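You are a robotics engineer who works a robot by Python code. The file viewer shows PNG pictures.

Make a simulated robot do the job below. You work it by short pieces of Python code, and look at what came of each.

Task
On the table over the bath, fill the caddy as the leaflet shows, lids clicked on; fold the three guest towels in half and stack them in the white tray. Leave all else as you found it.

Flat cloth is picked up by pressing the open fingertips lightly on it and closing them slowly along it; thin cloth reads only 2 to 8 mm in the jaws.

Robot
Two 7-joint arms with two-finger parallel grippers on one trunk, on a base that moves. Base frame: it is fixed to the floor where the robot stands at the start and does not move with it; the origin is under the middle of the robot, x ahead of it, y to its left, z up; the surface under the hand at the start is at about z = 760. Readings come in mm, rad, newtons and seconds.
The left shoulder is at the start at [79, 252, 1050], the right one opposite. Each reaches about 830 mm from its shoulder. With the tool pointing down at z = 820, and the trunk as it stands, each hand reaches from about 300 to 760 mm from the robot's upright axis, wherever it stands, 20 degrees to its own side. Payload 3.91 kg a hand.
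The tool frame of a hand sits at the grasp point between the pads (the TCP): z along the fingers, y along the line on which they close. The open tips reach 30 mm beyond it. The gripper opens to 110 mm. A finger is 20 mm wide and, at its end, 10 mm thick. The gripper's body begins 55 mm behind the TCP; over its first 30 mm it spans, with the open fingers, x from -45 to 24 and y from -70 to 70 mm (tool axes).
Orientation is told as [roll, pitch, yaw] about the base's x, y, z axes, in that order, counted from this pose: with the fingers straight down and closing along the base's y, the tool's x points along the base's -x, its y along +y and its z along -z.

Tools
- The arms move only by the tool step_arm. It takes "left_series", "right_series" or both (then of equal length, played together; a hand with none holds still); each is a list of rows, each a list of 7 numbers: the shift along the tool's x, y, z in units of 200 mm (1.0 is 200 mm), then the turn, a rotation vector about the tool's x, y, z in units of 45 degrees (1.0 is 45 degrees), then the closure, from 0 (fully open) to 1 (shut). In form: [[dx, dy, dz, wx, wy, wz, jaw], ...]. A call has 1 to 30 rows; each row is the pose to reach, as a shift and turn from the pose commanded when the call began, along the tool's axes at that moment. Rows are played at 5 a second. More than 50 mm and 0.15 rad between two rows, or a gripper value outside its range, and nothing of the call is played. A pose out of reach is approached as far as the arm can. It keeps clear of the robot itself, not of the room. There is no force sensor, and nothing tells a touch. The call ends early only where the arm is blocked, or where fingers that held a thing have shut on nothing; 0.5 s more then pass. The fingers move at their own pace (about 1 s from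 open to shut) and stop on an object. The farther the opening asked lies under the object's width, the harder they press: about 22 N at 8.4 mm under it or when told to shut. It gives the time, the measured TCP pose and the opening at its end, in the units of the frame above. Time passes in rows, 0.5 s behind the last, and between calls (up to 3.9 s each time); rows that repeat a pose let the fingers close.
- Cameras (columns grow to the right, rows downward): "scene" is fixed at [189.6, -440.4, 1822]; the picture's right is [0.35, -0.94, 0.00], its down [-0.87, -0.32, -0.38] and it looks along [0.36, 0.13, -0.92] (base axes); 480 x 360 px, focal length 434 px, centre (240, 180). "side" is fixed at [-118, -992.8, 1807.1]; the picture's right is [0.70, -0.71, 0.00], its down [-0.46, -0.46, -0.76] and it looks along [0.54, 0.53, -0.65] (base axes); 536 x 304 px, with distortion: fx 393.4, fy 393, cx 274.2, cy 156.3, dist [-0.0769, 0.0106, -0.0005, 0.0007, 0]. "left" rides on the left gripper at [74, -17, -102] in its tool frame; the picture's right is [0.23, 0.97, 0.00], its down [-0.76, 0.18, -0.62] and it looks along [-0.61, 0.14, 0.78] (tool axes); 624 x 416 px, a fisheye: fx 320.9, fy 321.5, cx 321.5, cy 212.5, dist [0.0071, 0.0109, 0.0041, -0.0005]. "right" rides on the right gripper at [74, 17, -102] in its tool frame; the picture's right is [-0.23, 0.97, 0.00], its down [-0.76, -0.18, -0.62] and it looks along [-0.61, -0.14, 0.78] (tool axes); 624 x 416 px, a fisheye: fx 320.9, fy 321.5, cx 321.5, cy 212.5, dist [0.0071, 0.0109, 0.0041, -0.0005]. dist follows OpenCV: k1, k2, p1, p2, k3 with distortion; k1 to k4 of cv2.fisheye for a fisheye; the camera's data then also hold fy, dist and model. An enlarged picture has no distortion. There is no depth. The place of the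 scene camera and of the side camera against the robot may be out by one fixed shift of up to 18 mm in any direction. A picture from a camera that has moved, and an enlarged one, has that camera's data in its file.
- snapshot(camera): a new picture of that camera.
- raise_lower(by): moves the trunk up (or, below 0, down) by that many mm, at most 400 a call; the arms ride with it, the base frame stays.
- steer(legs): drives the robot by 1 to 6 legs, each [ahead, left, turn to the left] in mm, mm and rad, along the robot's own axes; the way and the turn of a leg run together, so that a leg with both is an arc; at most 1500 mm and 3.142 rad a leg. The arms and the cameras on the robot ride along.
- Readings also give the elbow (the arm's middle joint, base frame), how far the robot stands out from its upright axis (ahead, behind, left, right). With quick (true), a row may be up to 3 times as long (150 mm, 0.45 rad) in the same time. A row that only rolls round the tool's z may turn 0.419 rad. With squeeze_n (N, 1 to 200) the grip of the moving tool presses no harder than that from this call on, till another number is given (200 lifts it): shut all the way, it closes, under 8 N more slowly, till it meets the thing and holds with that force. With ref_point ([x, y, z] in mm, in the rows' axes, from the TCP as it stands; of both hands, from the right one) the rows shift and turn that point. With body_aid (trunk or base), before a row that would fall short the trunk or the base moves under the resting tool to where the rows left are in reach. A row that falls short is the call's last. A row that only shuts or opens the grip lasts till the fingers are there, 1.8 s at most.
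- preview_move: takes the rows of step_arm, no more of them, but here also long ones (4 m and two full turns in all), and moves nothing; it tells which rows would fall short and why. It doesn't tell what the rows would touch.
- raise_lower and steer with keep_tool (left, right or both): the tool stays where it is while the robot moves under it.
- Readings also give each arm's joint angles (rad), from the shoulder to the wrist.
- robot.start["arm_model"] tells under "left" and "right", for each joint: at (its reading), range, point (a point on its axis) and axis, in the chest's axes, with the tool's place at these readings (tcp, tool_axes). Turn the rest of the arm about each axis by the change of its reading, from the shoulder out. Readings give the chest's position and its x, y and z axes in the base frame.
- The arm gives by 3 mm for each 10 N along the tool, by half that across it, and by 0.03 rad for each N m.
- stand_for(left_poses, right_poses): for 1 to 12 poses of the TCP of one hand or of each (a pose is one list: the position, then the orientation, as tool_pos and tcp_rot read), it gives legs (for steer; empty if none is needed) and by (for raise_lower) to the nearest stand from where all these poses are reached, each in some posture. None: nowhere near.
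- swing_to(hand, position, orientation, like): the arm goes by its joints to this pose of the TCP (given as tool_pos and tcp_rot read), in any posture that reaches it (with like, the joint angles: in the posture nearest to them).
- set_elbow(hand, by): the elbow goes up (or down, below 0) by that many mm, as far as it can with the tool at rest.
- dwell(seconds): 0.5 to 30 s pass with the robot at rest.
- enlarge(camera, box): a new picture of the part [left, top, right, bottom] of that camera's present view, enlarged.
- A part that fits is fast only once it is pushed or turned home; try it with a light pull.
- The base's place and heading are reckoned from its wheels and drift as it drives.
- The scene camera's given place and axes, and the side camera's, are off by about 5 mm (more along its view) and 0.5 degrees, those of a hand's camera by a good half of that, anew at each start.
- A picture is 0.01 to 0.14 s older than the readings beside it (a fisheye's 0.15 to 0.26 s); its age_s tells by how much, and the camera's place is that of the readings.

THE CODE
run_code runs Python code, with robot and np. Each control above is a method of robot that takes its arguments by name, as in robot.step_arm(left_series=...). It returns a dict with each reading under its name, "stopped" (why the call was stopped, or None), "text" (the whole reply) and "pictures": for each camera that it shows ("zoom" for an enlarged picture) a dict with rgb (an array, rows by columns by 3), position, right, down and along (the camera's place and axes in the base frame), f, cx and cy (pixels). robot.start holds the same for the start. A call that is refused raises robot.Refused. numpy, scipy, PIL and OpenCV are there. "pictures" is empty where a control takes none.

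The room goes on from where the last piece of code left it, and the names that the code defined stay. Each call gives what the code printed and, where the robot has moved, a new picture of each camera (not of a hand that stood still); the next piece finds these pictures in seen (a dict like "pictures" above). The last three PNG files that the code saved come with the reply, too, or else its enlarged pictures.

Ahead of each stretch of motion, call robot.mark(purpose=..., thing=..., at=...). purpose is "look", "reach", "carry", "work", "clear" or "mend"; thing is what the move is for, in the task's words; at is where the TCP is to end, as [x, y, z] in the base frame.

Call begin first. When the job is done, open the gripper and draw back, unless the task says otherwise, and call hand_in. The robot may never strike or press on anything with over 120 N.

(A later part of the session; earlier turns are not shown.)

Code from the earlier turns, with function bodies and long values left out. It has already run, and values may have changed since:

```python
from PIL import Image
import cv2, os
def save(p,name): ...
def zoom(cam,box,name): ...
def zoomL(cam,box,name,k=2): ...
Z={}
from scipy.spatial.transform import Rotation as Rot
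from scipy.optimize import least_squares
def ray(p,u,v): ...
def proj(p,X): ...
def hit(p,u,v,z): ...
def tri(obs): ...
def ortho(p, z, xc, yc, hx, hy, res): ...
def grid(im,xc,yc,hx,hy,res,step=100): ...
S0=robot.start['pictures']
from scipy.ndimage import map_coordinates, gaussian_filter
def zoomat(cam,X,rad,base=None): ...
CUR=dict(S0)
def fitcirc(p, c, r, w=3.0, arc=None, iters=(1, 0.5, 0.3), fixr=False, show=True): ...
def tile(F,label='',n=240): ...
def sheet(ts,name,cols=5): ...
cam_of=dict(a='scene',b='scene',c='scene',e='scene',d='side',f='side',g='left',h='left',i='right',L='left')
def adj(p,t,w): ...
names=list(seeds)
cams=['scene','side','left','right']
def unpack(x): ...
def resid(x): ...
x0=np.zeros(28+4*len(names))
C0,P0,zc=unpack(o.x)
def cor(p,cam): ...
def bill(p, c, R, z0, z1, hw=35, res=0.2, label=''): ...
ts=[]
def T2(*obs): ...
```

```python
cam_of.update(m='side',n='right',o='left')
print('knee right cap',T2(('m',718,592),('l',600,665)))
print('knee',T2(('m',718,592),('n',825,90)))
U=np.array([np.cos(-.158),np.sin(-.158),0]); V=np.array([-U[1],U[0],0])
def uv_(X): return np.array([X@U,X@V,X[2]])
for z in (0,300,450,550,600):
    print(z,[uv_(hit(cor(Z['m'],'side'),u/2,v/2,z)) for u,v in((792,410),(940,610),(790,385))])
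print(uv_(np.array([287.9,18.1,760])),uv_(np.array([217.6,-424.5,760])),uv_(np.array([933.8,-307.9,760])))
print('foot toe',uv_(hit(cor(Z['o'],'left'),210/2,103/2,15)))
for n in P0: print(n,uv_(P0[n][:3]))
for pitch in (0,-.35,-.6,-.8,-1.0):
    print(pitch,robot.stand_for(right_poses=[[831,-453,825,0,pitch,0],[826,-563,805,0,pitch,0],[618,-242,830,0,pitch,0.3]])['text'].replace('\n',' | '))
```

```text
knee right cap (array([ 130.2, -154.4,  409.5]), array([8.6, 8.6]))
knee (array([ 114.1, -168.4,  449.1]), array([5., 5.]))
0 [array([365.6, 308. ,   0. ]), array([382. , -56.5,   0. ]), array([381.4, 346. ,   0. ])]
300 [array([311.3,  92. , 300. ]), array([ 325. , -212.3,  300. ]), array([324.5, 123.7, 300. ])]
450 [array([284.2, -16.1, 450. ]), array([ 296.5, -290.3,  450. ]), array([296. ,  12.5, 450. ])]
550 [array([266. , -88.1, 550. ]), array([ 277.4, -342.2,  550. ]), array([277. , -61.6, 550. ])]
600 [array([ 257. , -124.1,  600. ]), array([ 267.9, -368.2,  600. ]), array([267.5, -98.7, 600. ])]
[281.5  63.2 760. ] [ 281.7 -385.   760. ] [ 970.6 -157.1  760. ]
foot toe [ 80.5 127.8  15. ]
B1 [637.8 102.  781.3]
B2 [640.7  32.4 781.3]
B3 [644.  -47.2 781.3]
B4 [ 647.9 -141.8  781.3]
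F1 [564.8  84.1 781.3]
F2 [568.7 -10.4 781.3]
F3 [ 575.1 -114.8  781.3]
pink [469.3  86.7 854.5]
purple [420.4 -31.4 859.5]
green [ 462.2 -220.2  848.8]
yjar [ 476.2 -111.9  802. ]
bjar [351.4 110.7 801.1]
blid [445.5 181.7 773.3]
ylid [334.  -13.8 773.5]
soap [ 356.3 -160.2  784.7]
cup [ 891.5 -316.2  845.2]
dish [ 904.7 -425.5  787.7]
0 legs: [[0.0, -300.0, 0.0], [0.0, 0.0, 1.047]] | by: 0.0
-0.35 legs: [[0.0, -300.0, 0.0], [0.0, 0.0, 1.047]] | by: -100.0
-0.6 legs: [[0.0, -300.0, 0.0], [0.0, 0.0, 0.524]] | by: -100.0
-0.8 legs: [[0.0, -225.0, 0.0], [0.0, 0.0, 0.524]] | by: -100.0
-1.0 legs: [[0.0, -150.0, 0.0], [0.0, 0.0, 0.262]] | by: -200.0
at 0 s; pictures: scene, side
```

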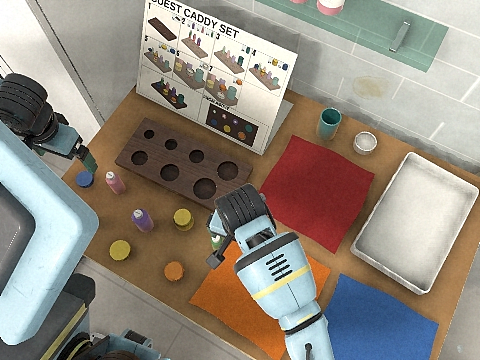

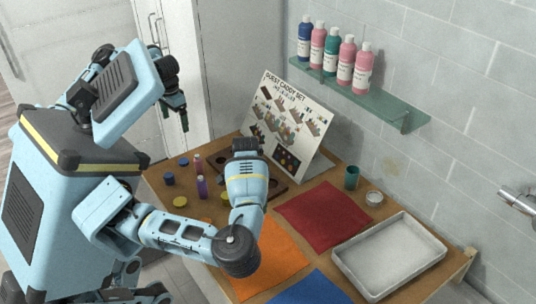

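```python
for y in (-150,-300,-450,-600,-750):
    for x in (560,640,700,760):
        r=robot.stand_for(right_poses=[[x,y-250,830,0,0,0]],left_poses=[[x,y+250,830,0,0,0]])
        print(x,y,r['text'].replace('\n',' | '))
Z['p']=zoomL('side',[110,215,260,304],'z1.png')
Z['q']=zoomL('right',[0,100,140,400],'z2.png',1)
Z['r']=zoomL('scene',[340,130,480,360],'z3.png')
```

```text
560 -150 legs: [] | by: 0.0
640 -150 legs: [[0.0, -150.0, 0.0]] | by: -200.0
700 -150 legs: [[0.0, -150.0, 0.0]] | by: -200.0
760 -150 legs: None | by: None
560 -300 legs: [[0.0, -150.0, 0.0]] | by: 0.0
640 -300 legs: [[0.0, -300.0, 0.0]] | by: -200.0
700 -300 legs: [[0.0, -300.0, 0.0]] | by: -200.0
760 -300 legs: None | by: None
560 -450 legs: [[0.0, -300.0, 0.0]] | by: 0.0
640 -450 legs: [[0.0, -300.0, 0.0]] | by: -200.0
700 -450 legs: None | by: None
760 -450 legs: None | by: None
560 -600 legs: [[0.0, -300.0, 0.0]] | by: -100.0
640 -600 legs: None | by: None
700 -600 legs: None | by: None
760 -600 legs: None | by: None
560 -750 legs: [[-75.0, -675.0, 0.0]] | by: -200.0
640 -750 legs: None | by: None
700 -750 legs: None | by: None
760 -750 legs: None | by: None
at 0 s; pictures: scene, side, z1.png, z2.png, z3.png
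```

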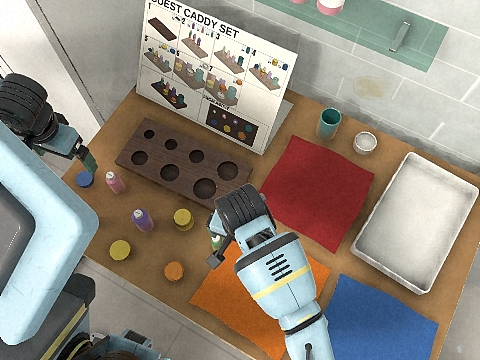

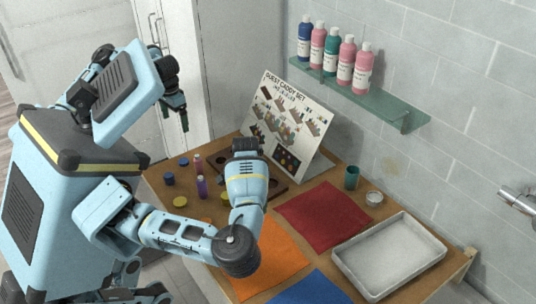

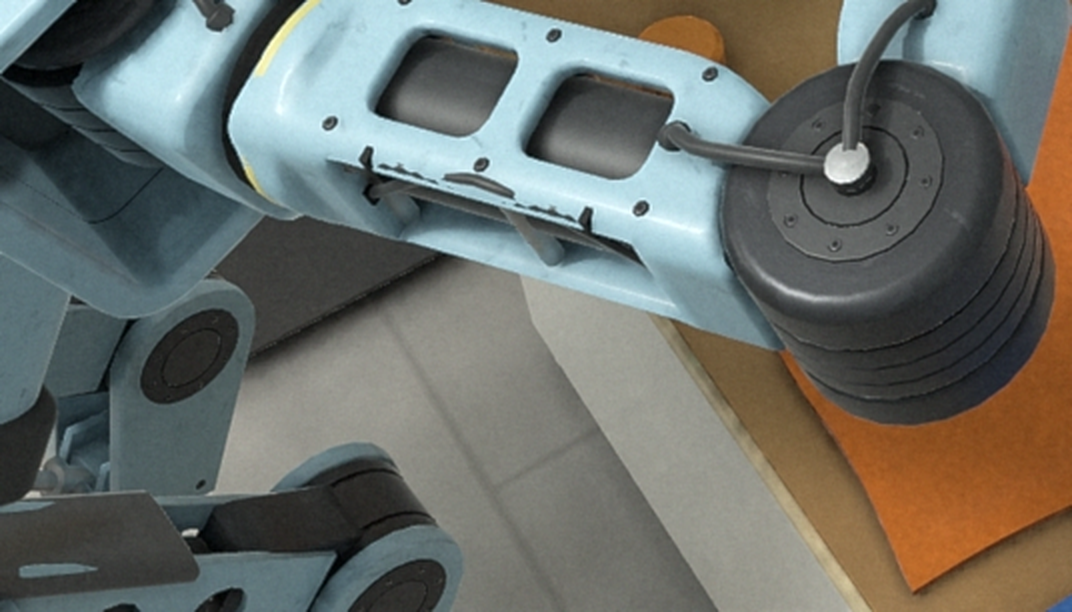

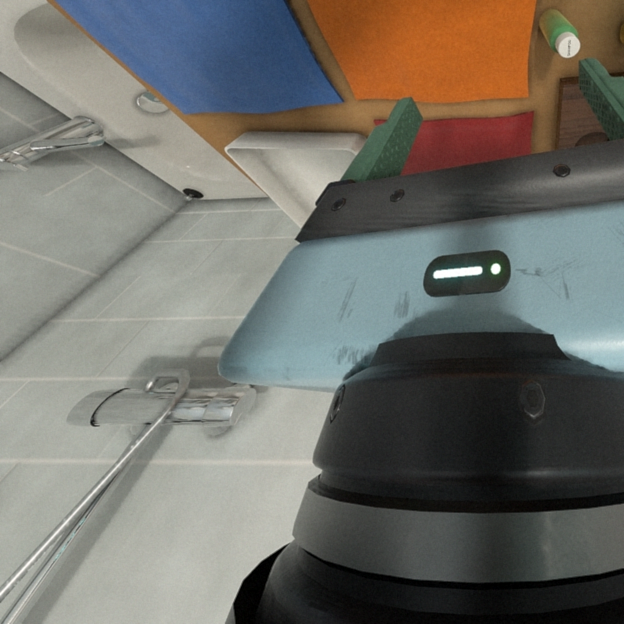

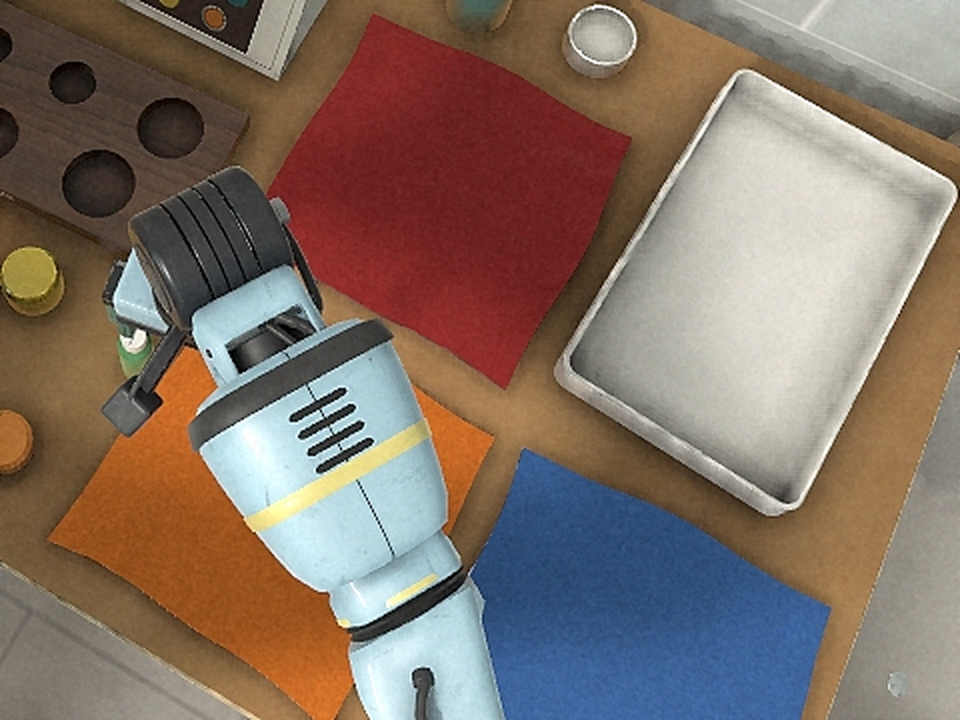

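```python
D0=np.diag([-1.,1,-1])
def RM(rpy): return Rot.from_euler('xyz',rpy).as_matrix()@D0
def RPY(R): return Rot.from_matrix(R@D0).as_euler('xyz')
ST=dict(robot.start)
def pose(h): return np.array(ST[h+'_tool_pos'],float),RM(ST[h+'_tcp_rot'])
for h in('left','right'):
    p,R=pose(h); c=S0[h]
    print(h,R.T@(c['position']-p),(R.T@c['right']).round(4).tolist(),(R.T@c['along']).round(4).tolist())
ts=[]
FZ={}
for h in('left','right'):
    p,R=pose(h)
    for s in(-1,1):
        X=p+R@np.array([0,s*58,22.]); uv=proj(S0[h],X)[0]
        z=robot.enlarge(camera=h,box=[int(uv[0]-45),int(uv[1]-45),int(uv[0]+45),int(uv[1]+45)])['pictures']['zoom']; FZ[h,s]=z
        im=np.clip(z['rgb']*(2.0 if h=='left' else 1.3),0,255).astype(np.uint8)
        for a,b in(([10,55,30],[-10,55,30]),([10,55,30],[10,65,30]),([10,55,30],[10,55,-10]),([-10,55,30],[-10,55,-10])):
            q=proj(z,np.array([p+R@(np.array(a)*[1,s,1]),p+R@(np.array(b)*[1,s,1])]))
            cv2.line(im,tuple(q[0].astype(int)),tuple(q[1].astype(int)),(255,0,0),1)
        ts.append(im)
print([t.shape for t in ts])
sheet([cv2.resize(t,(624,624)) for t in ts],'s1.png',2)
```

```text
left [  73.2  -17.1 -101.8] [0.2271, 0.974, -0.0008] [-0.6079, 0.1424, 0.7811]
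right [  74.4   16.6 -101.9] [-0.2275, 0.9737, -0.0017] [-0.6076, -0.1405, 0.7817]
[(624, 624, 3), (624, 624, 3), (624, 624, 3), (624, 624, 3)]
at 0 s; pictures: s1.png
```

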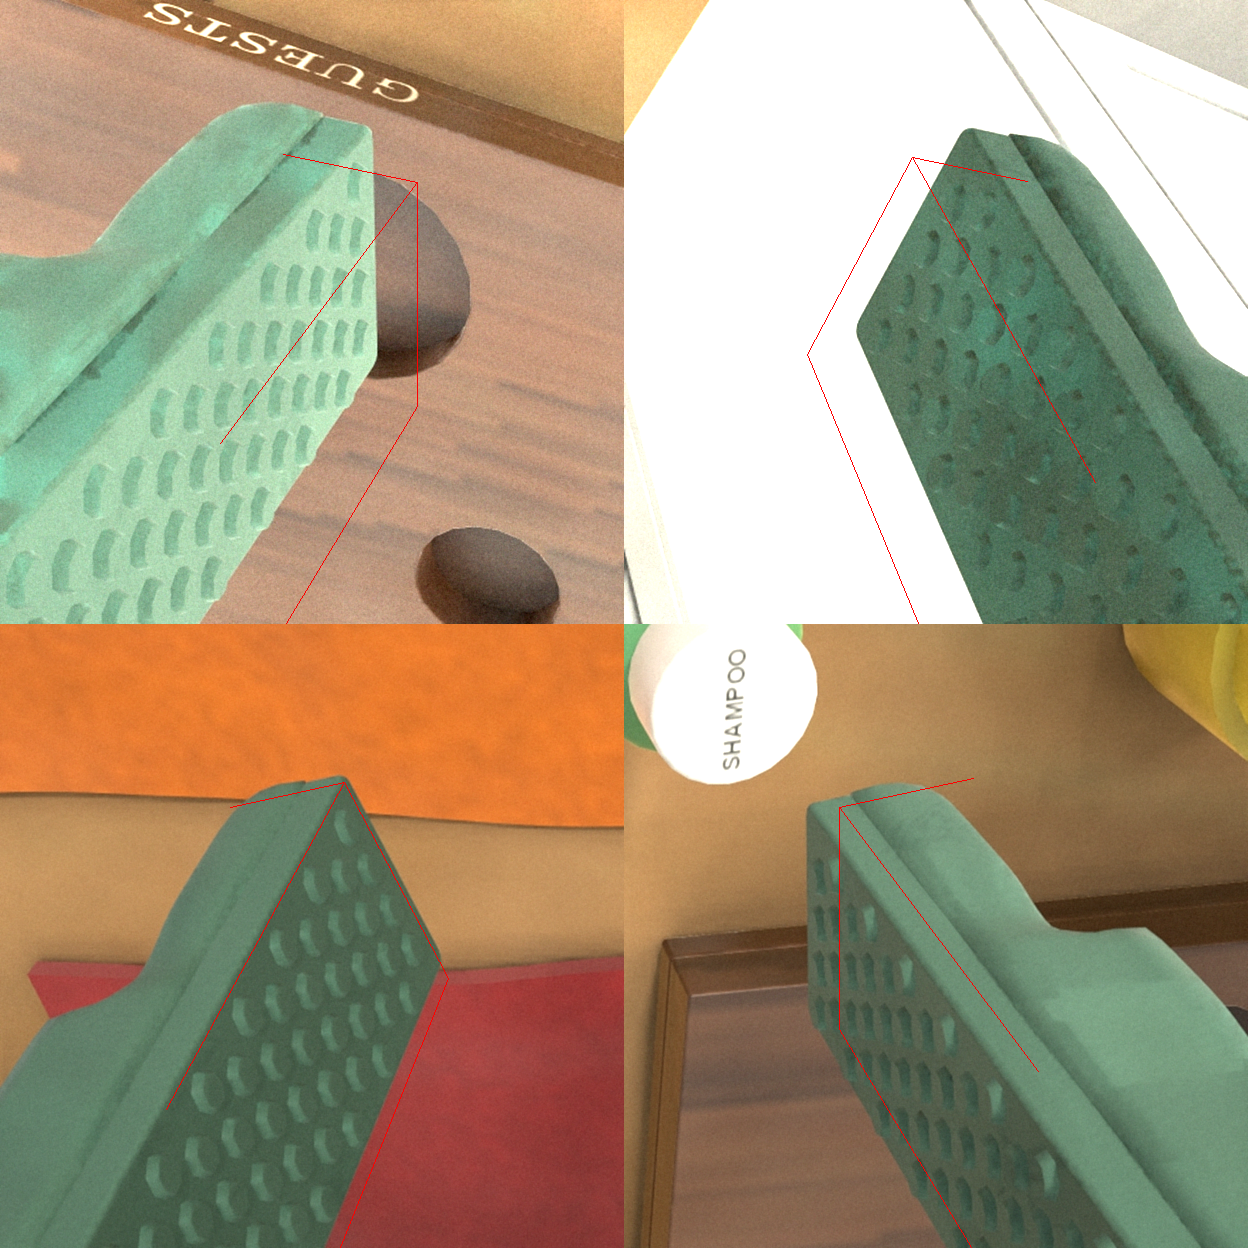

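```python
def nomM(h):
    s=1 if h=='left' else -1
    al=np.array([-.6078,s*.1412,.7814]); al/=np.linalg.norm(al)
    rt=np.array([s*al[1]*s*s,0,0]); rt=np.array([al[1],-al[0],0.]); rt/=np.linalg.norm(rt)
    return np.array([74.,-s*17,-102]),np.c_[rt,np.cross(al,rt),al]
def camR(p): return np.c_[p['right'],p['down'],p['along']]
def toolof(p,h):
    t,M=nomM(h); R=camR(p)@M.T; u,_,vt=np.linalg.svd(R); R=u@vt
    return p['position']-R@t,R
MNT={'left':np.zeros(6),'right':np.zeros(6)}
def hc(p,h,m=None):
    m=MNT[h] if m is None else m
    T,R=toolof(p,h); return adj(p,R@m[:3],R@m[3:]/1000)
FO={'left':[(-1,10,373,125),(-1,-10,378,362),(1,10,344,126),(1,-10,231,331)],
    'right':[(-1,10,343,151),(-1,-10,443,341),(1,10,183,179),(1,-10,185,403)]}
for h in FO:
    def f(m):
        r=list(m[:3]/2)+list(m[3:6]/4.)+[m[6]/.5]
        for s,x,u,v in FO[h]:
            z=FZ[h,s]; T,R=toolof(z,h)
            r+=list((proj(hc(z,h,m[:6]),T+R@np.array([x*(1+m[6]/10),s*55.,30]))[0]-[u,v])/3)
        return r
    o=least_squares(f,np.zeros(7)); MNT[h]=o.x[:6]; print(h,o.x,o.fun[7:])
    print(toolof(S0[h],h)[0],pose(h)[0],RPY(toolof(S0[h],h)[1]).round(4).tolist())

from scipy.spatial.transform import Slerp
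CMD={h:list(pose(h))+[110.] for h in('left','right')}
def path(start,wps,v=40.,blend=40.,acc=14.,wmax=.12):
    # start,wps: (pos,R,width[,speed of the leg that ends there]); corners rounded; returns poses at 5 Hz
    P=[np.array(start[0],float)]+[np.array(w[0],float) for w in wps]; Rs=[start[1]]+[w[1] for w in wps]; Ws=[start[2]]+[w[2] for w in wps]
    sp=[w[3] if len(w)>3 else v for w in wps]; n=len(wps)
    L=[np.linalg.norm(P[i+1]-P[i]) for i in range(n)]
    lin=lambda t:(lambda i:P[i]+(P[i+1]-P[i])*(t-i))(min(int(t),n-1))
    ts=np.linspace(0,n,200*n+1); X=np.array([lin(t) for t in ts])
    for k in range(1,n):
        b=min(blend,L[k-1]*.5,L[k]*.5)
        if b<.5: continue
        t0=k-b/L[k-1]; t1=k+b/L[k]; A=lin(t0);B=lin(t1)
        for j,t in enumerate(ts):
            if t0<t<t1:
                s=.5*(t-t0)/(k-t0) if t<k else .5+.5*(t-k)/(t1-k)
                X[j]=(1-s)**2*A+2*s*(1-s)*P[k]+s*s*B
    sl=Slerp(np.arange(n+1),Rot.from_matrix(Rs)); RR=sl(ts)
    dr=(RR[1:]*RR[:-1].inv()).magnitude(); dx=np.linalg.norm(np.diff(X,axis=0),axis=1)
    ds=np.maximum(np.maximum(dx,dr*v/wmax),1e-4)
    vm=np.array([sp[min(int(t-1e-9),n-1)] for t in ts],float); vm[0]=vm[-1]=2.
    for j in range(1,len(vm)): vm[j]=min(vm[j],np.sqrt(vm[j-1]**2+2*acc*ds[j-1]))
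    for j in range(len(vm)-2,-1,-1): vm[j]=min(vm[j],np.sqrt(vm[j+1]**2+2*acc*ds[j]))
    tt=np.r_[0,np.cumsum(ds/((vm[1:]+vm[:-1])/2))]; N=max(1,int(np.ceil(tt[-1])))
    tq=np.interp(np.arange(1,N+1)*tt[-1]/N,tt,ts)
    return [(np.array([np.interp(t,ts,X[:,k]) for k in range(3)]),sl(min(t,n)).as_matrix(),float(np.interp(t,np.arange(n+1),Ws))) for t in tq]
def rows(start,ps):
    p0,R0=start[:2]
    return [[*map(float,R0.T@(p-p0)/200),*map(float,Rot.from_matrix(R0.T@R).as_rotvec()/(np.pi/4)),float(np.clip(1-w/110,0,1))] for p,R,w in ps]
def upd(r):
    ST.update({k:v for k,v in r.items() if k!='pictures'})
    for k,p in r.get('pictures',{}).items():
        if k!='zoom': CUR[k]=p
def rep(h): print(h,np.array(ST[h+'_tool_pos']),np.array(ST[h+'_tcp_rot']).round(3).tolist(),'w',ST[h+'_gripper_width'],'elbow',np.array(ST[h+'_elbow']),'q',np.round(ST[h+'_joint angles'],2).tolist())
def start_of(h,meas):
    return (*pose(h),CMD[h][2]) if meas else tuple(CMD[h])
def play(PS,S,**kw):
    n=max(len(p) for p in PS.values())
    PS={h:p+[p[-1]]*(n-len(p)) for h,p in PS.items()}
    k=int(np.ceil(n/30)); m=int(np.ceil(n/k))
    for i in range(0,n,m):
        r=robot.step_arm(**{h+'_series':rows(S[h],p[i:i+m]) for h,p in PS.items()},**kw); upd(r)
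        for h,p in PS.items(): S[h]=p[i:i+m][-1]; CMD[h]=list(S[h])
        if r['stopped']:
            print('STOPPED',r['stopped'])
            for h in PS: CMD[h]=[*pose(h),CMD[h][2]]
            break
    for h in PS: rep(h)
    return r
def go(h,wps,meas=False,tail=[],kw={},**k):
    s=start_of(h,meas); ps=path(s,wps,**k) if wps else []
    last=ps[-1] if ps else s
    ps=ps+[(last[0],last[1],w) for w in tail]
    return play({h:ps},{h:s},**kw)
def prev(h,wps):
    s=tuple(CMD[h]); r=robot.preview_move(**{h+'_series':rows(s,[w[:3] for w in wps])}); print(r['text'])
Rv=lambda yaw=0,pitch=0,roll=0:RM([roll,pitch,yaw])
A=np.array
prev('right',[(A([422,-290,900.]),Rv(0),60),(A([422,-290,830.]),Rv(0),60),(A([422,-290,900.]),Rv(0),0),(A([646,0,900.]),Rv(.4),0),(A([646,0,834.]),Rv(.4),0)])
prev('left',[(A([477,12,900.]),Rv(0),60),(A([477,12,835.]),Rv(0),60),(A([477,12,900.]),Rv(0),0),(A([638,-69,900.]),Rv(-.2),0),(A([638,-69,838.]),Rv(-.2),0)])
```

```text
left [-7.7  1.2  7.1  1.4 -2.2 -1.5 -0.3] [ 0.5  0.2  0.2  0.2 -0.4 -0.4 -0.4 -0. ]
[ 433.5   38.7 1039.5] [ 432.7   38.7 1039.7] [0.0039, 0.0037, -0.0012]
right [ 1.2  1.3 -2.9 -0.4 -0.   0.6  0.1] [-0.6 -0.6  0.3  0.6  0.2  0.8  0.1 -0.8]
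[ 414.7 -358.4  948.7] [ 415.2 -358.1  948.9] [-0.0072, 0.0001, 0.0028]
every row is in reach
left hand would fall short: row 4, 5 (row 4: the arm would meet the robot's body; short by 20.0 mm and 0.017 rad; no clear posture reaches the last pose from here; it does with the base 100.0 mm ahead and 0.0 to the left; it does with the tool turned by [-0.105, -0.506, 0.0] rad about the base axes; with body_aid the robot looks for a place from which the rows are in reach)
at 0 s; pictures: scene, side
```

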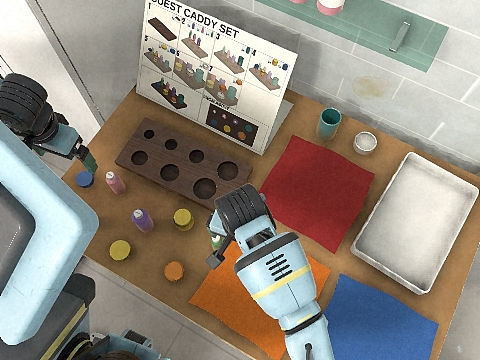

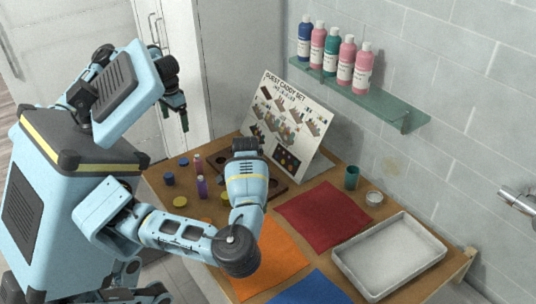

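```python
for pit,yaw in((-.3,-.3),(-.3,-.5),(-.45,-.3),(-.45,0)):
    print(pit,yaw,end=' ')
    prev('left',[(A([477,12,900.]),Rv(yaw/2,pit),60),(A([477,12,835.]),Rv(yaw/2,pit),60),(A([477,12,880.]),Rv(yaw/2,pit),0),(A([638,-69,880.]),Rv(yaw,pit),0),(A([638,-69,838.]),Rv(yaw,pit),0)])
# refit with mount-corrected priors
pri={}
for h in('left','right'):
    R=pose(h)[1]; pri[h]=np.r_[R@MNT[h][:3],R@MNT[h][3:]]
def resid2(x):
    r=resid(x)
    for i,c in enumerate(cams):
        if c in pri:
            r[6*i:6*i+3]=(x[6*i:6*i+3]-pri[c][:3])/2.5; r[6*i+3:6*i+6]=(x[6*i+3:6*i+6]-pri[c][3:])/7
    return r
o=least_squares(resid2,x0,loss='linear')
C0,P0,zc=unpack(o.x); print(o.cost)
for c in cams: print(c,C0[c][0],np.degrees(C0[c][1]).round(2).tolist(),pri.get(c))
for n in names: print(n,P0[n])
def as_seen(h,n):
    # where item n lies in the told frame of hand h (start posture)
    t,w=C0[h]; o_=S0[h]['position']; X=Rot.from_rotvec(w).inv().apply(P0[n][:3]-o_-t)
    return o_+pri[h][:3]+Rot.from_rotvec(pri[h][3:]/1000).apply(X)
for h in pri: print(h,[(n,as_seen(h,n)) for n in('green','pink','purple','B1','B2')])
```

```text
-0.3 -0.3 every row is in reach
-0.3 -0.5 every row is in reach
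-0.45 -0.3 every row is in reach
-0.45 0 every row is in reach
8.333712711654805
scene [2.  2.5 6.1] [0.3, -0.33, 0.03] None
side [-1.8  0.9  7.9] [0.25, 0.05, -0.12] None
left [ 6.2 -1.2 -5.7] [-0.56, -0.39, 0.23] [ 7.7  1.2 -7.1 -1.4 -2.2  1.5]
right [0.3 3.7 0.9] [0.39, 0.14, -0.12] [-1.2  1.4  2.9  0.4 -0.  -0.6]
B1 [650.1   1.1 778.1  14.5]
B2 [642.1 -68.1 778.2  17.5]
B3 [ 632.7 -147.3  778.2   20.6]
B4 [ 621.6 -241.5  778.2   28.5]
F1 [575.1  -4.9 778.2  22.5]
F2 [564.  -99.  778.2  25.5]
F3 [ 553.8 -203.3  778.2   30.4]
pink [481.1  13.  851.3   9.3]
purple [414.  -96.  856.4   9.3]
green [ 425.3 -289.7  845.5    9.5]
yjar [ 456.3 -184.6  798.9   20.8]
bjar [368.4  55.3 797.6  18.2]
blid [472.6 110.5 770.   22.1]
ylid [331.3 -65.  770.1  25.2]
soap [ 330.  -213.4  781.5   20. ]
cup [ 834.6 -452.7  842.9   27.1]
dish [ 830.2 -563.   785.7   29.4]
left [('green', array([ 424.7, -285. ,  841.2])), ('pink', array([481.3,  17.5, 849.3])), ('purple', array([413.9, -91.3, 853.7])), ('B1', array([649.9,   5.9, 775.2])), ('B2', array([641.7, -63.4, 774.7]))]
right [('green', array([ 424.3, -293.2,  847.4])), ('pink', array([479.6,   9.6, 851.4])), ('purple', array([412.6, -99.4, 857. ])), ('B1', array([648.9,  -2.5, 778.7])), ('B2', array([640.9, -71.8, 779.2]))]
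at 0 s; pictures: scene, side
```

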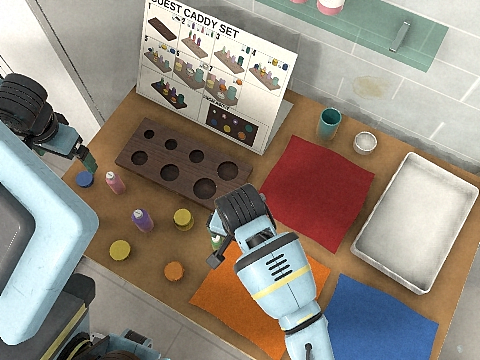

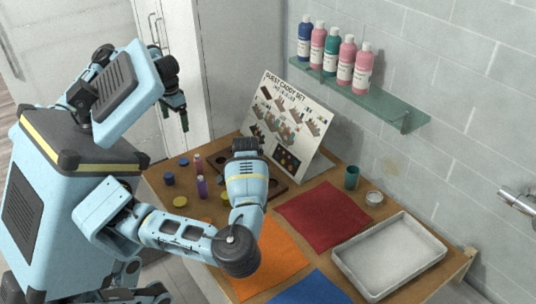

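```python
def mpts(parts,c,cp):
    X=[];T=[]; c=np.array(c,float)
    for q in parts:
        cc=c+(np.r_[q[4],0] if len(q)>4 else 0)
        d=cp[:2]-cc[:2]; D=np.linalg.norm(d); a0=np.arctan2(d[1],d[0])
        if q[0]=='circ':
            _,z,r,(lo,hi)=q[:4]
            for a in a0+np.radians(np.arange(lo,hi+.1,5)):
                X.append(cc+[r*np.cos(a),r*np.sin(a),z]); T.append([-np.sin(a),np.cos(a),0])
        else:
            _,(z0,z1),r,sides=q[:4]
            for s in sides:
                a=a0+s*np.arccos(min(r/D,1))
                for z in np.linspace(z0,z1,max(6,int(abs(z1-z0)/1.5))):
                    X.append(cc+[r*np.cos(a),r*np.sin(a),z]); T.append([0,0,1])
    return np.array(X),np.array(T,float)
def efit(p,parts,c,sig=(5,5,3),wins=(4,2,1,.6),name=None,mask=None,yaw=False):
    img=gaussian_filter(p['rgb'].astype(float),(1.2,1.2,0)); img=np.sqrt(img)*12; H,W=img.shape[:2]
    c0=np.array(c,float); c=c0.copy(); ya=0.
    def rot(parts,ya):
        R2=np.array([[np.cos(ya),-np.sin(ya)],[np.sin(ya),np.cos(ya)]])
        return [(*q[:4],R2@q[4]) if len(q)>4 else q for q in parts]
    for w in wins:
        X,T=mpts(rot(parts,ya),c,p['position']); uv=proj(p,X); t=proj(p,X+T*.2)-uv; t/=np.linalg.norm(t,axis=1)[:,None]; nrm=np.c_[-t[:,1],t[:,0]]
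        sc=p['f']/((X-p['position'])@p['along'])
        E=np.zeros(len(X)); G=np.zeros(len(X))
        for i in range(len(X)):
            s=np.arange(-w*sc[i]-1.5,w*sc[i]+1.6,.25); q=uv[i]+np.outer(s,nrm[i])-.5
            if q.min()<1 or q[:,0].max()>W-2 or q[:,1].max()>H-2: continue
            if mask is not None and mask[int(uv[i,1]),int(uv[i,0])]: continue
            v=sum(np.stack([map_coordinates(img[:,:,k],[q[:,1]+e*t[i,1],q[:,0]+e*t[i,0]],order=1) for k in range(3)],1) for e in(-2,0,2))/3
            g=np.linalg.norm(v[12:]-v[:-12],axis=1); j=g.argmax(); E[i]=s[j+6]; G[i]=g[j]
        ok=G>2.5; tgt=uv+nrm*E[:,None]
        def f(q):
            X2,_=mpts(rot(parts,q[3]),q[:3],p['position'])
            return np.r_[(((proj(p,X2)-tgt)*nrm).sum(1)/sc)[ok]/.2,(q[:3]-c0)/np.array(sig),q[3]/(.05 if yaw else 1e-5)]
        o=least_squares(f,np.r_[c,ya],loss='cauchy',f_scale=max(1,w),x_scale=[1,1,1,.01]); c=o.x[:3]; ya=o.x[3]
    inl=(np.abs(o.fun[:-4])<1.5)
    im=np.clip(p['rgb']*max(1,120/p['rgb'].mean()),0,255).astype(np.uint8)
    X,_=mpts(rot(parts,ya),c,p['position']); uv=proj(p,X); good=np.zeros(len(X),bool); good[np.where(ok)[0][inl]]=True
    for q,g in zip(uv,good): cv2.circle(im,(int(q[0]),int(q[1])),1,(0,255,0) if g else (255,0,0),-1)
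    print(name,'fit',c.round(2).tolist(),'inliers',good.sum(),'/',len(X),'yaw',round(ya,4))
    return c,im
def hz(h,X,rad):
    CUR[h]=robot.snapshot(camera=h)['pictures'][h]
    X=np.array(X,float); p=hc(CUR[h],h)
    pts=np.array([X+rad*np.array(d) for d in([1,0,0],[-1,0,0],[0,1,0],[0,-1,0],[0,0,1],[0,0,-1])])
    uv=proj(p,pts); lo=np.maximum(uv.min(0),0); hi=np.minimum(uv.max(0),[624,416])
    return hc(robot.enlarge(camera=h,box=[int(lo[0]),int(lo[1]),int(hi[0]),int(hi[1])])['pictures']['zoom'],h)
def bottle(r,H):
    # origin: centre of the foot
    return [('circ',H,9.4,(90,270)),('sil',(6,H-22),r,(-1,1)),('circ',1.5,r,(-70,70)),('sil',(H-12,H-2),9.4,(-1,1))]
HB=dict(green=88.,pink=94.,purple=99.); RB=dict(green=13.3,pink=16.3,purple=19.3)
robot.mark(purpose='reach',thing='green bottle',at=[424,-293,828])
r=go('right',[(A([424.3,-293.2,905.]),Rv(0),62),(A([424.3,-293.2,886.]),Rv(0),56)],meas=True,v=35)
p=hz('right',[424.3,-293.2,805],60)
c,im=efit(p,bottle(13.3,88),[424.3,-293.2,759],name='green'); Image.fromarray(im).resize((1000,1000)).save('s1.png')
```

```text
right [ 424.2 -292.9  886. ] [-0.003, -0.002, 0.003] w 55.4 elbow [ 241.9 -542.  1081.1] q [2.37, 1.14, -1.74, 2.18, 1.66, -1.55, 1.03]
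green fit [425.06, -294.34, 761.69] inliers 75 / 158 yaw 0.0
at 2 s; pictures: scene, right, side, s1.png
```

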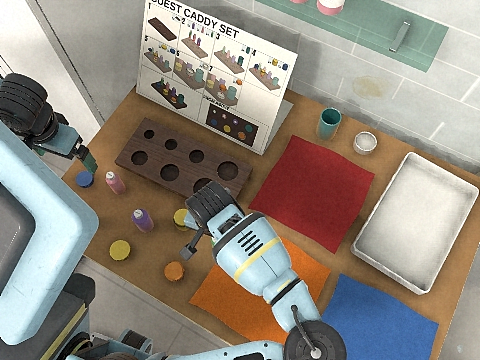

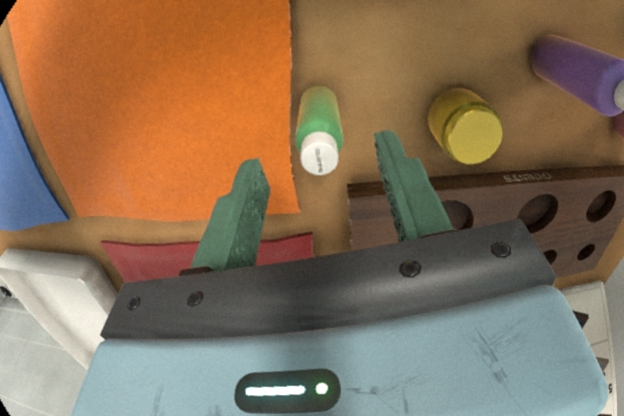

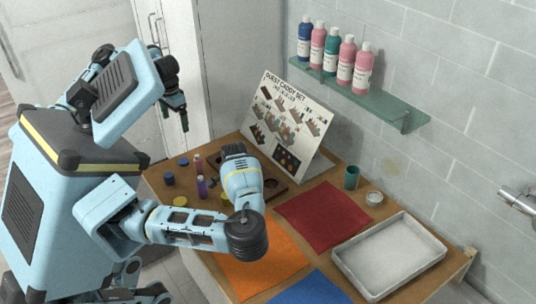

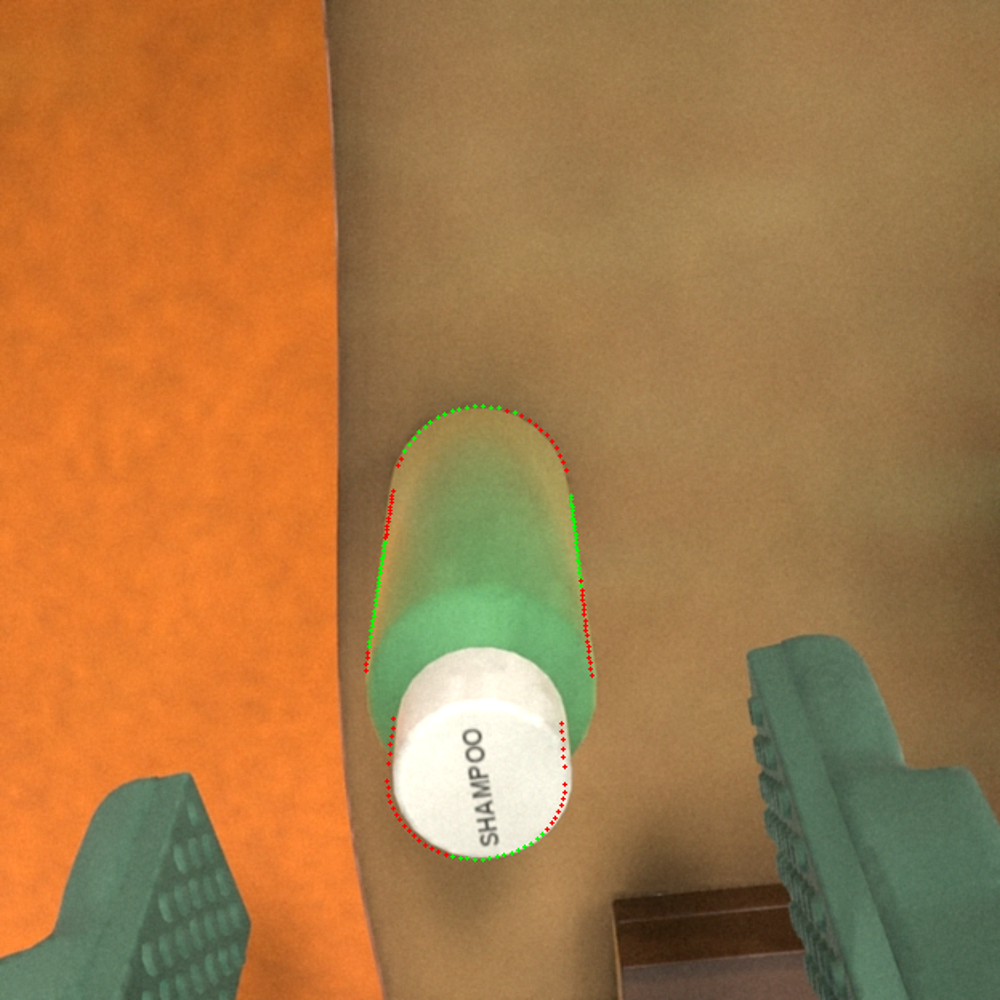

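```python
r=go('right',[(A([425,-294.,829.]),Rv(0),50)],v=25,tail=[0])
p=hz('right',[425,-294,805],60)
c,im=efit(p,bottle(13.3,88),[425,-294,760],name='green'); Image.fromarray(im).resize((1000,1000)).save('s1.png')
T,R=toolof(CUR['right'],'right'); print(T,R.T@(c-T)); INH=R.T@(c-T)
```

```text
right [ 425.3 -294.   829.2] [0.002, 0.003, 0.003] w 25.9 elbow [ 246.  -541.1 1064.1] q [2.27, 1.13, -1.82, 2.18, 1.54, -1.43, 1.03]
green fit [425.28, -294.59, 762.45] inliers 114 / 158 yaw 0.0
[ 424.7 -294.5  828.9] [-0.8 -0.3 66.4]
at 3 s; pictures: scene, right, side, s1.png
```

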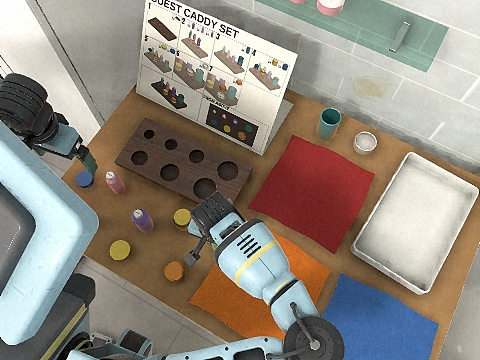

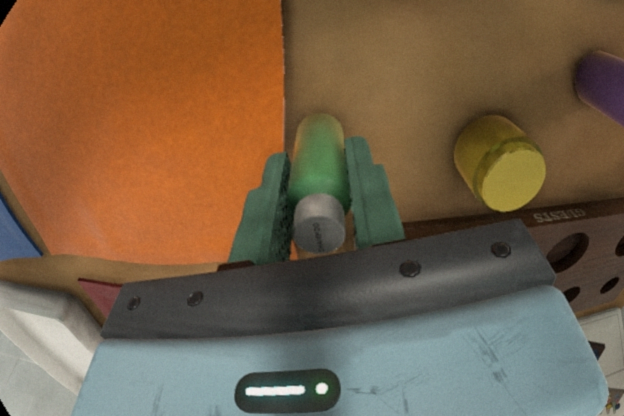

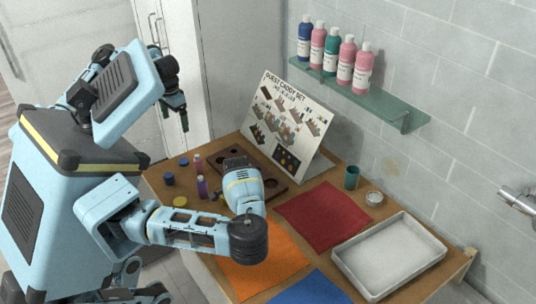

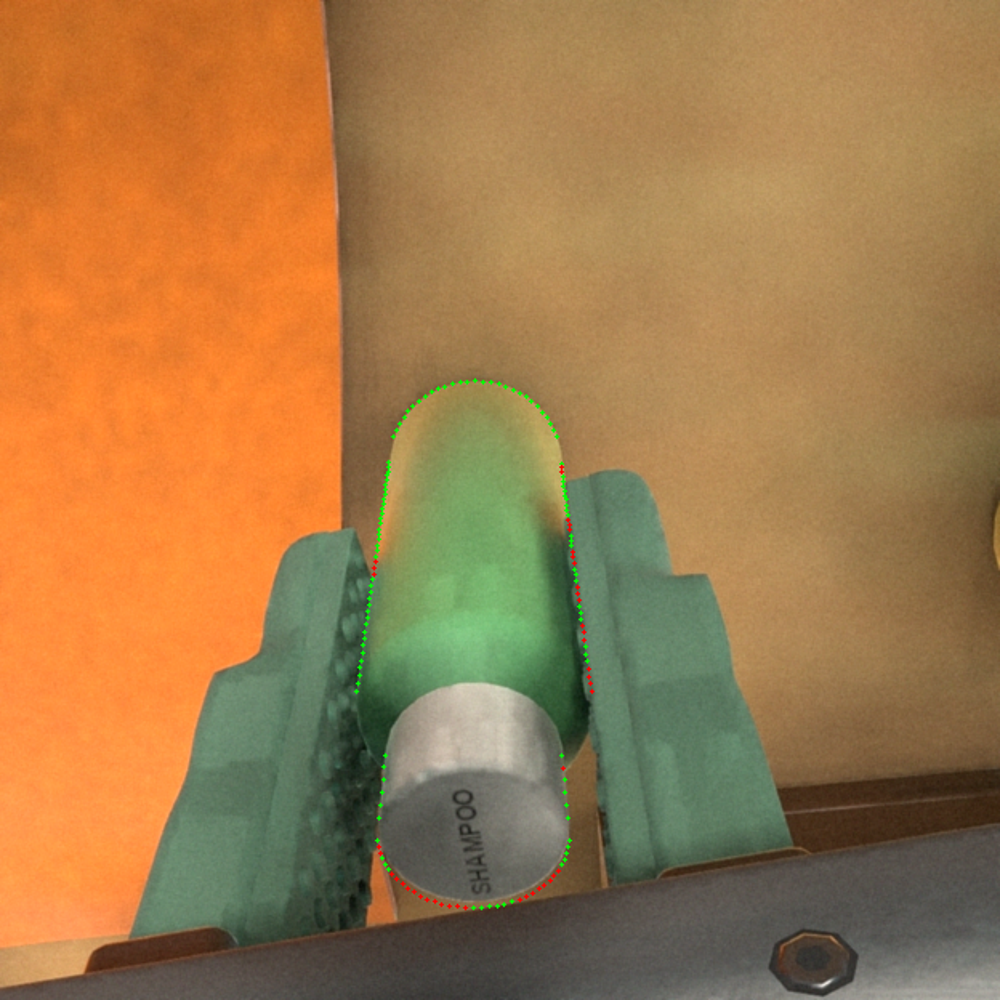

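```python
HN=['B1','B2','B3','B4','F1','F2','F3']
def caddy_parts(ref,which=HN,arcs={}):
    return [('circ',0,P0[n][3],arcs.get(n,(-180,175)),P0[n][:2]-P0[ref][:2]) for n in which]
def show(*ims,name='s1.png',n=700):
    Image.fromarray(np.hstack([cv2.resize(i,(int(n*i.shape[1]/i.shape[0]),n),interpolation=cv2.INTER_CUBIC) for i in ims])).save(name)
robot.mark(purpose='carry',thing='green bottle into the caddy',at=[649,-2,833])
r=go('right',[(A([425,-294.,895.]),Rv(0),0),(A([648.5,-2.5,895.]),Rv(.4),0),(A([648.5,-2.5,860.]),Rv(.4),0,20)],v=42,blend=35)
p=hz('right',[620,-30,780],95)
hb,im=efit(p,caddy_parts('B1',['B1','B2','F1','F2'],{'B1':(-70,70)}),[649,-2.5,780],sig=(8,8,8),wins=(6,3,1.5,.8,.5),name='B1',yaw=True)
T,R=toolof(CUR['right'],'right')
p2=hz('right',T+R@A([0,0,45]),55)
c,im2=efit(p2,bottle(13.3,88),T+R@INH,name='green'); print(R.T@(c-T))
show(im,im2)
```

```text
right [648.4  -2.  860. ] [0.0, -0.003, 0.399] w 25.9 elbow [ 408.  -196.  1062.9] q [2.2, -0.08, -1.72, 0.7, 1.73, -1.51, 0.37]
B1 fit [651.53, -3.37, 781.91] inliers 164 / 245 yaw 0.0026
green fit [649.87, -2.29, 791.44] inliers 91 / 158 yaw 0.0
[-1.4 -0.6 68.3]
at 7 s; pictures: scene, right, side, s1.png
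```

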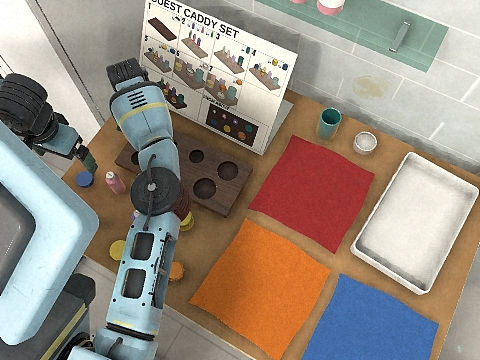

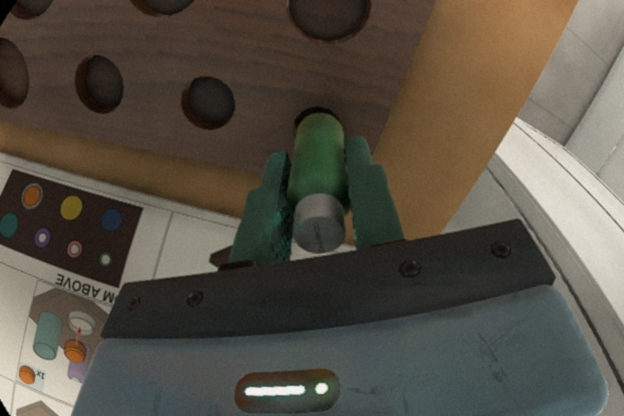

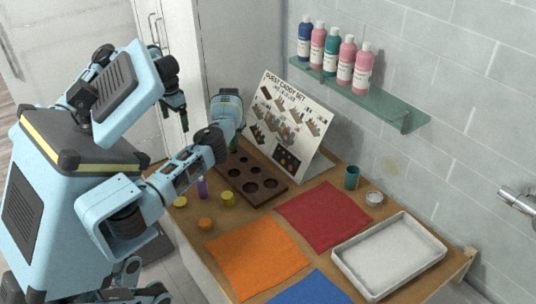

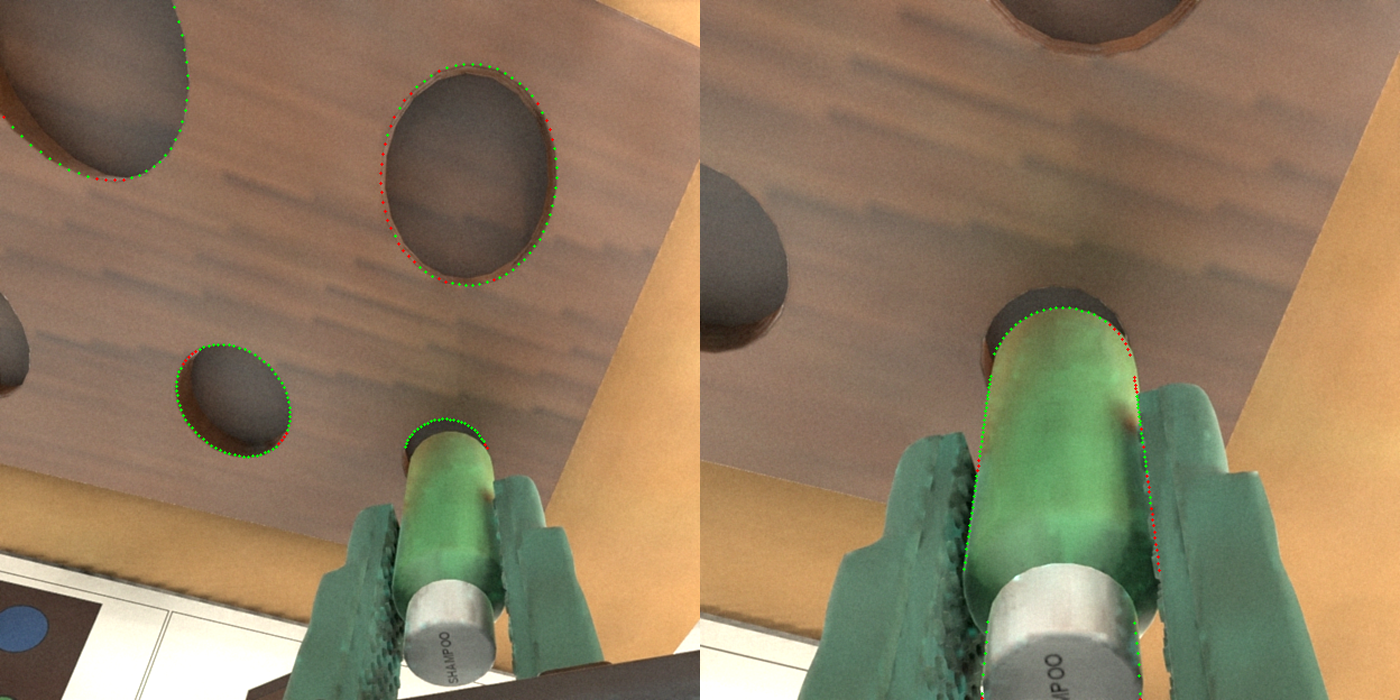

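```python
f1=hb+np.r_[P0['F1'][:2]-P0['B1'][:2],0]
cf,im=efit(p,[('circ',0,22.5,(-180,175))],f1-[0,0,14],sig=(.5,.5,5),wins=(.8,.6,.5),name='F1 floor')
b2=hb+np.r_[P0['B2'][:2]-P0['B1'][:2],0]
cf2,im2=efit(p,[('circ',0,17.5,(130,230))],b2-[0,0,14],sig=(.1,.1,5),wins=(2,1,.5),name='B2 floor')
show(im,im2)
```

```text
F1 floor fit [576.93, -9.76, 766.66] inliers 71 / 72 yaw 0.0
B2 floor fit [643.43, -73.03, 768.6] inliers 17 / 21 yaw 0.0
at 7 s; pictures: s1.png
```

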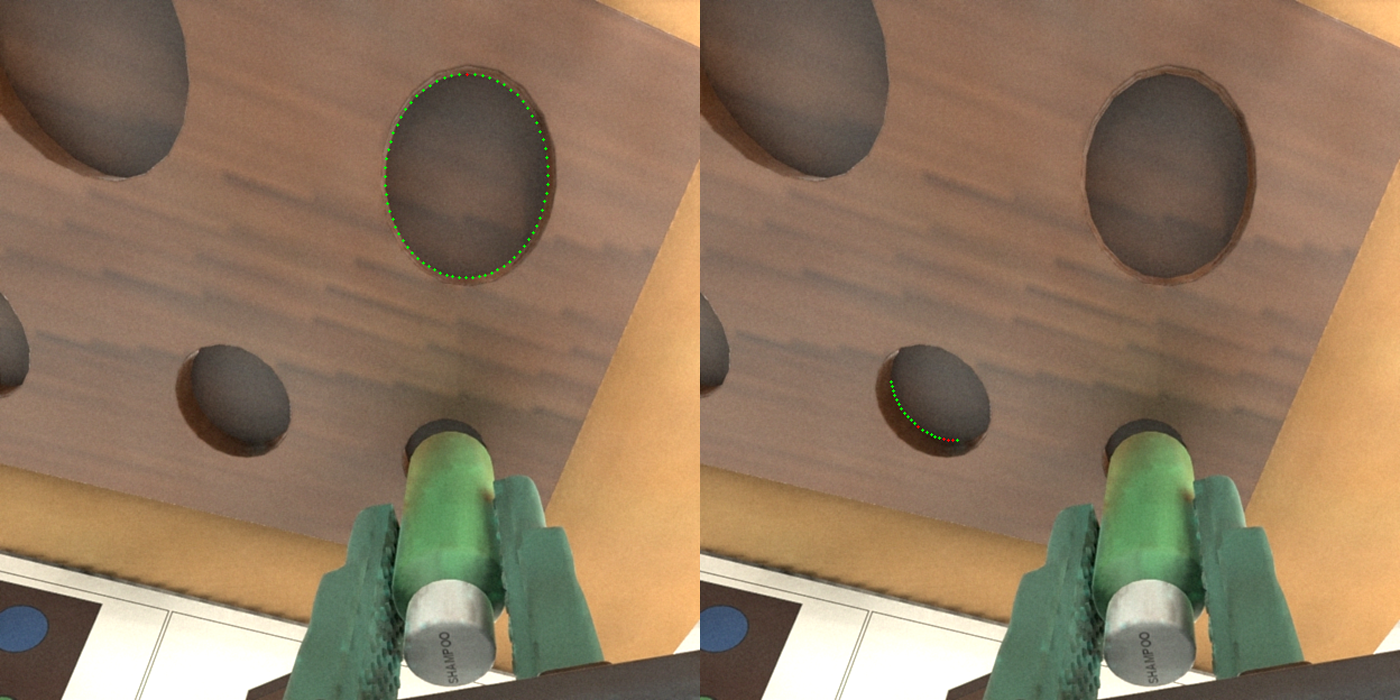

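```python
d=hb-c; P,Rc,_=CMD['right']; P=P+[d[0],d[1],0]
r=go('right',[(P-[0,0,5],Rc,0,8),(P-[0,0,24],Rc,0,8)],v=10,blend=2)
T,R=toolof(CUR['right'],'right')
p2=hz('right',T+R@A([0,0,45]),55)
c,im2=efit(p2,[q for q in bottle(13.3,88) if q[1]!=1.5],T+R@A([-1.4,-.6,68.3]),name='green'); print(R.T@(c-T))
show(im2)
```

```text
right [650.2  -3.5 840.8] [-0.002, -0.003, 0.399] w 25.9 elbow [ 408.1 -194.  1052.1] q [2.17, -0.09, -1.72, 0.68, 1.7, -1.48, 0.36]
green fit [652.81, -3.71, 791.44] inliers 57 / 129 yaw 0.0
[-3.6 -3.  68.3]
at 8 s; pictures: scene, right, side, s1.png
```

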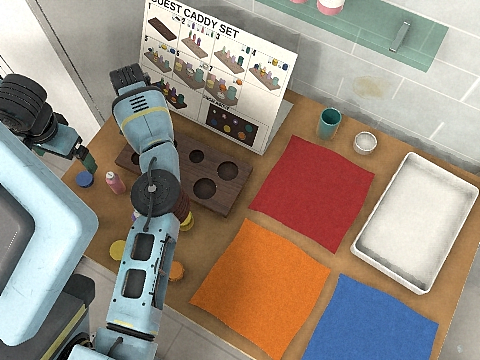

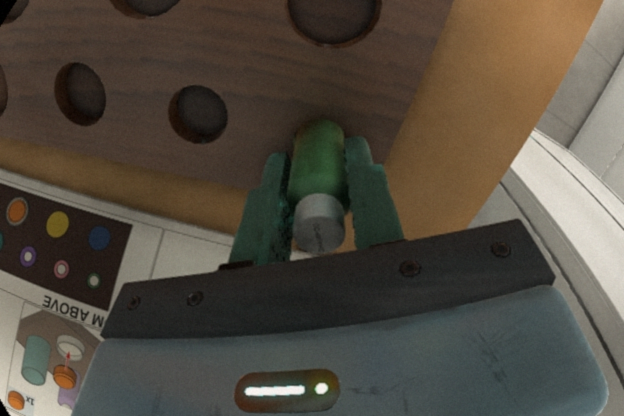

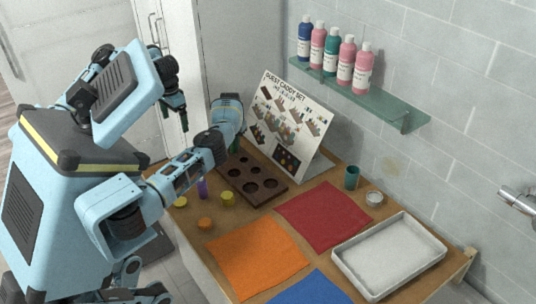

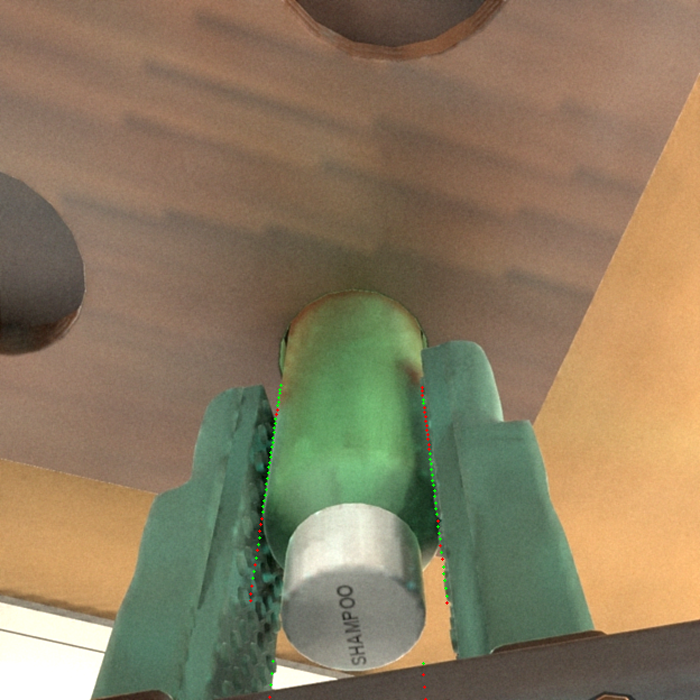

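```python
def snap(h):
    CUR[h]=robot.snapshot(camera=h)['pictures'][h]; return toolof(CUR[h],h)
T,R=snap('right')
p2=hz('right',T+R@A([0,0,20]),45)
c,im2=efit(p2,[('circ',88,9.4,(-180,175)),('circ',74,9.4,(-70,70)),('sil',(76,86),9.4,(-1,1))],T+R@A([-1.4,-.6,68.3]),name='green cap',wins=(1.5,1,.5)); print(R.T@(c-T))
p=hz('right',[620,-30,780],95)
hb,im=efit(p,caddy_parts('B1',['B1','B2','F1','F2'],{'B1':(-70,70)}),hb,sig=(8,8,8),wins=(1.5,.8,.5),name='B1',yaw=True)
show(im,im2)
pl=hz('left',[650,2,800],50); ps=zoomat('side',[650,0,800],50)
show(np.clip(pl['rgb']*1.8,0,255).astype(np.uint8),ps['rgb'],name='s2.png',n=600)
```

```text
green cap fit [652.32, -3.2, 771.29] inliers 87 / 113 yaw 0.0
[-2.5 -0.5 69.4]
B1 fit [651.53, -3.51, 785.9] inliers 147 / 245 yaw 0.0022
at 8 s; pictures: s1.png, s2.png
```

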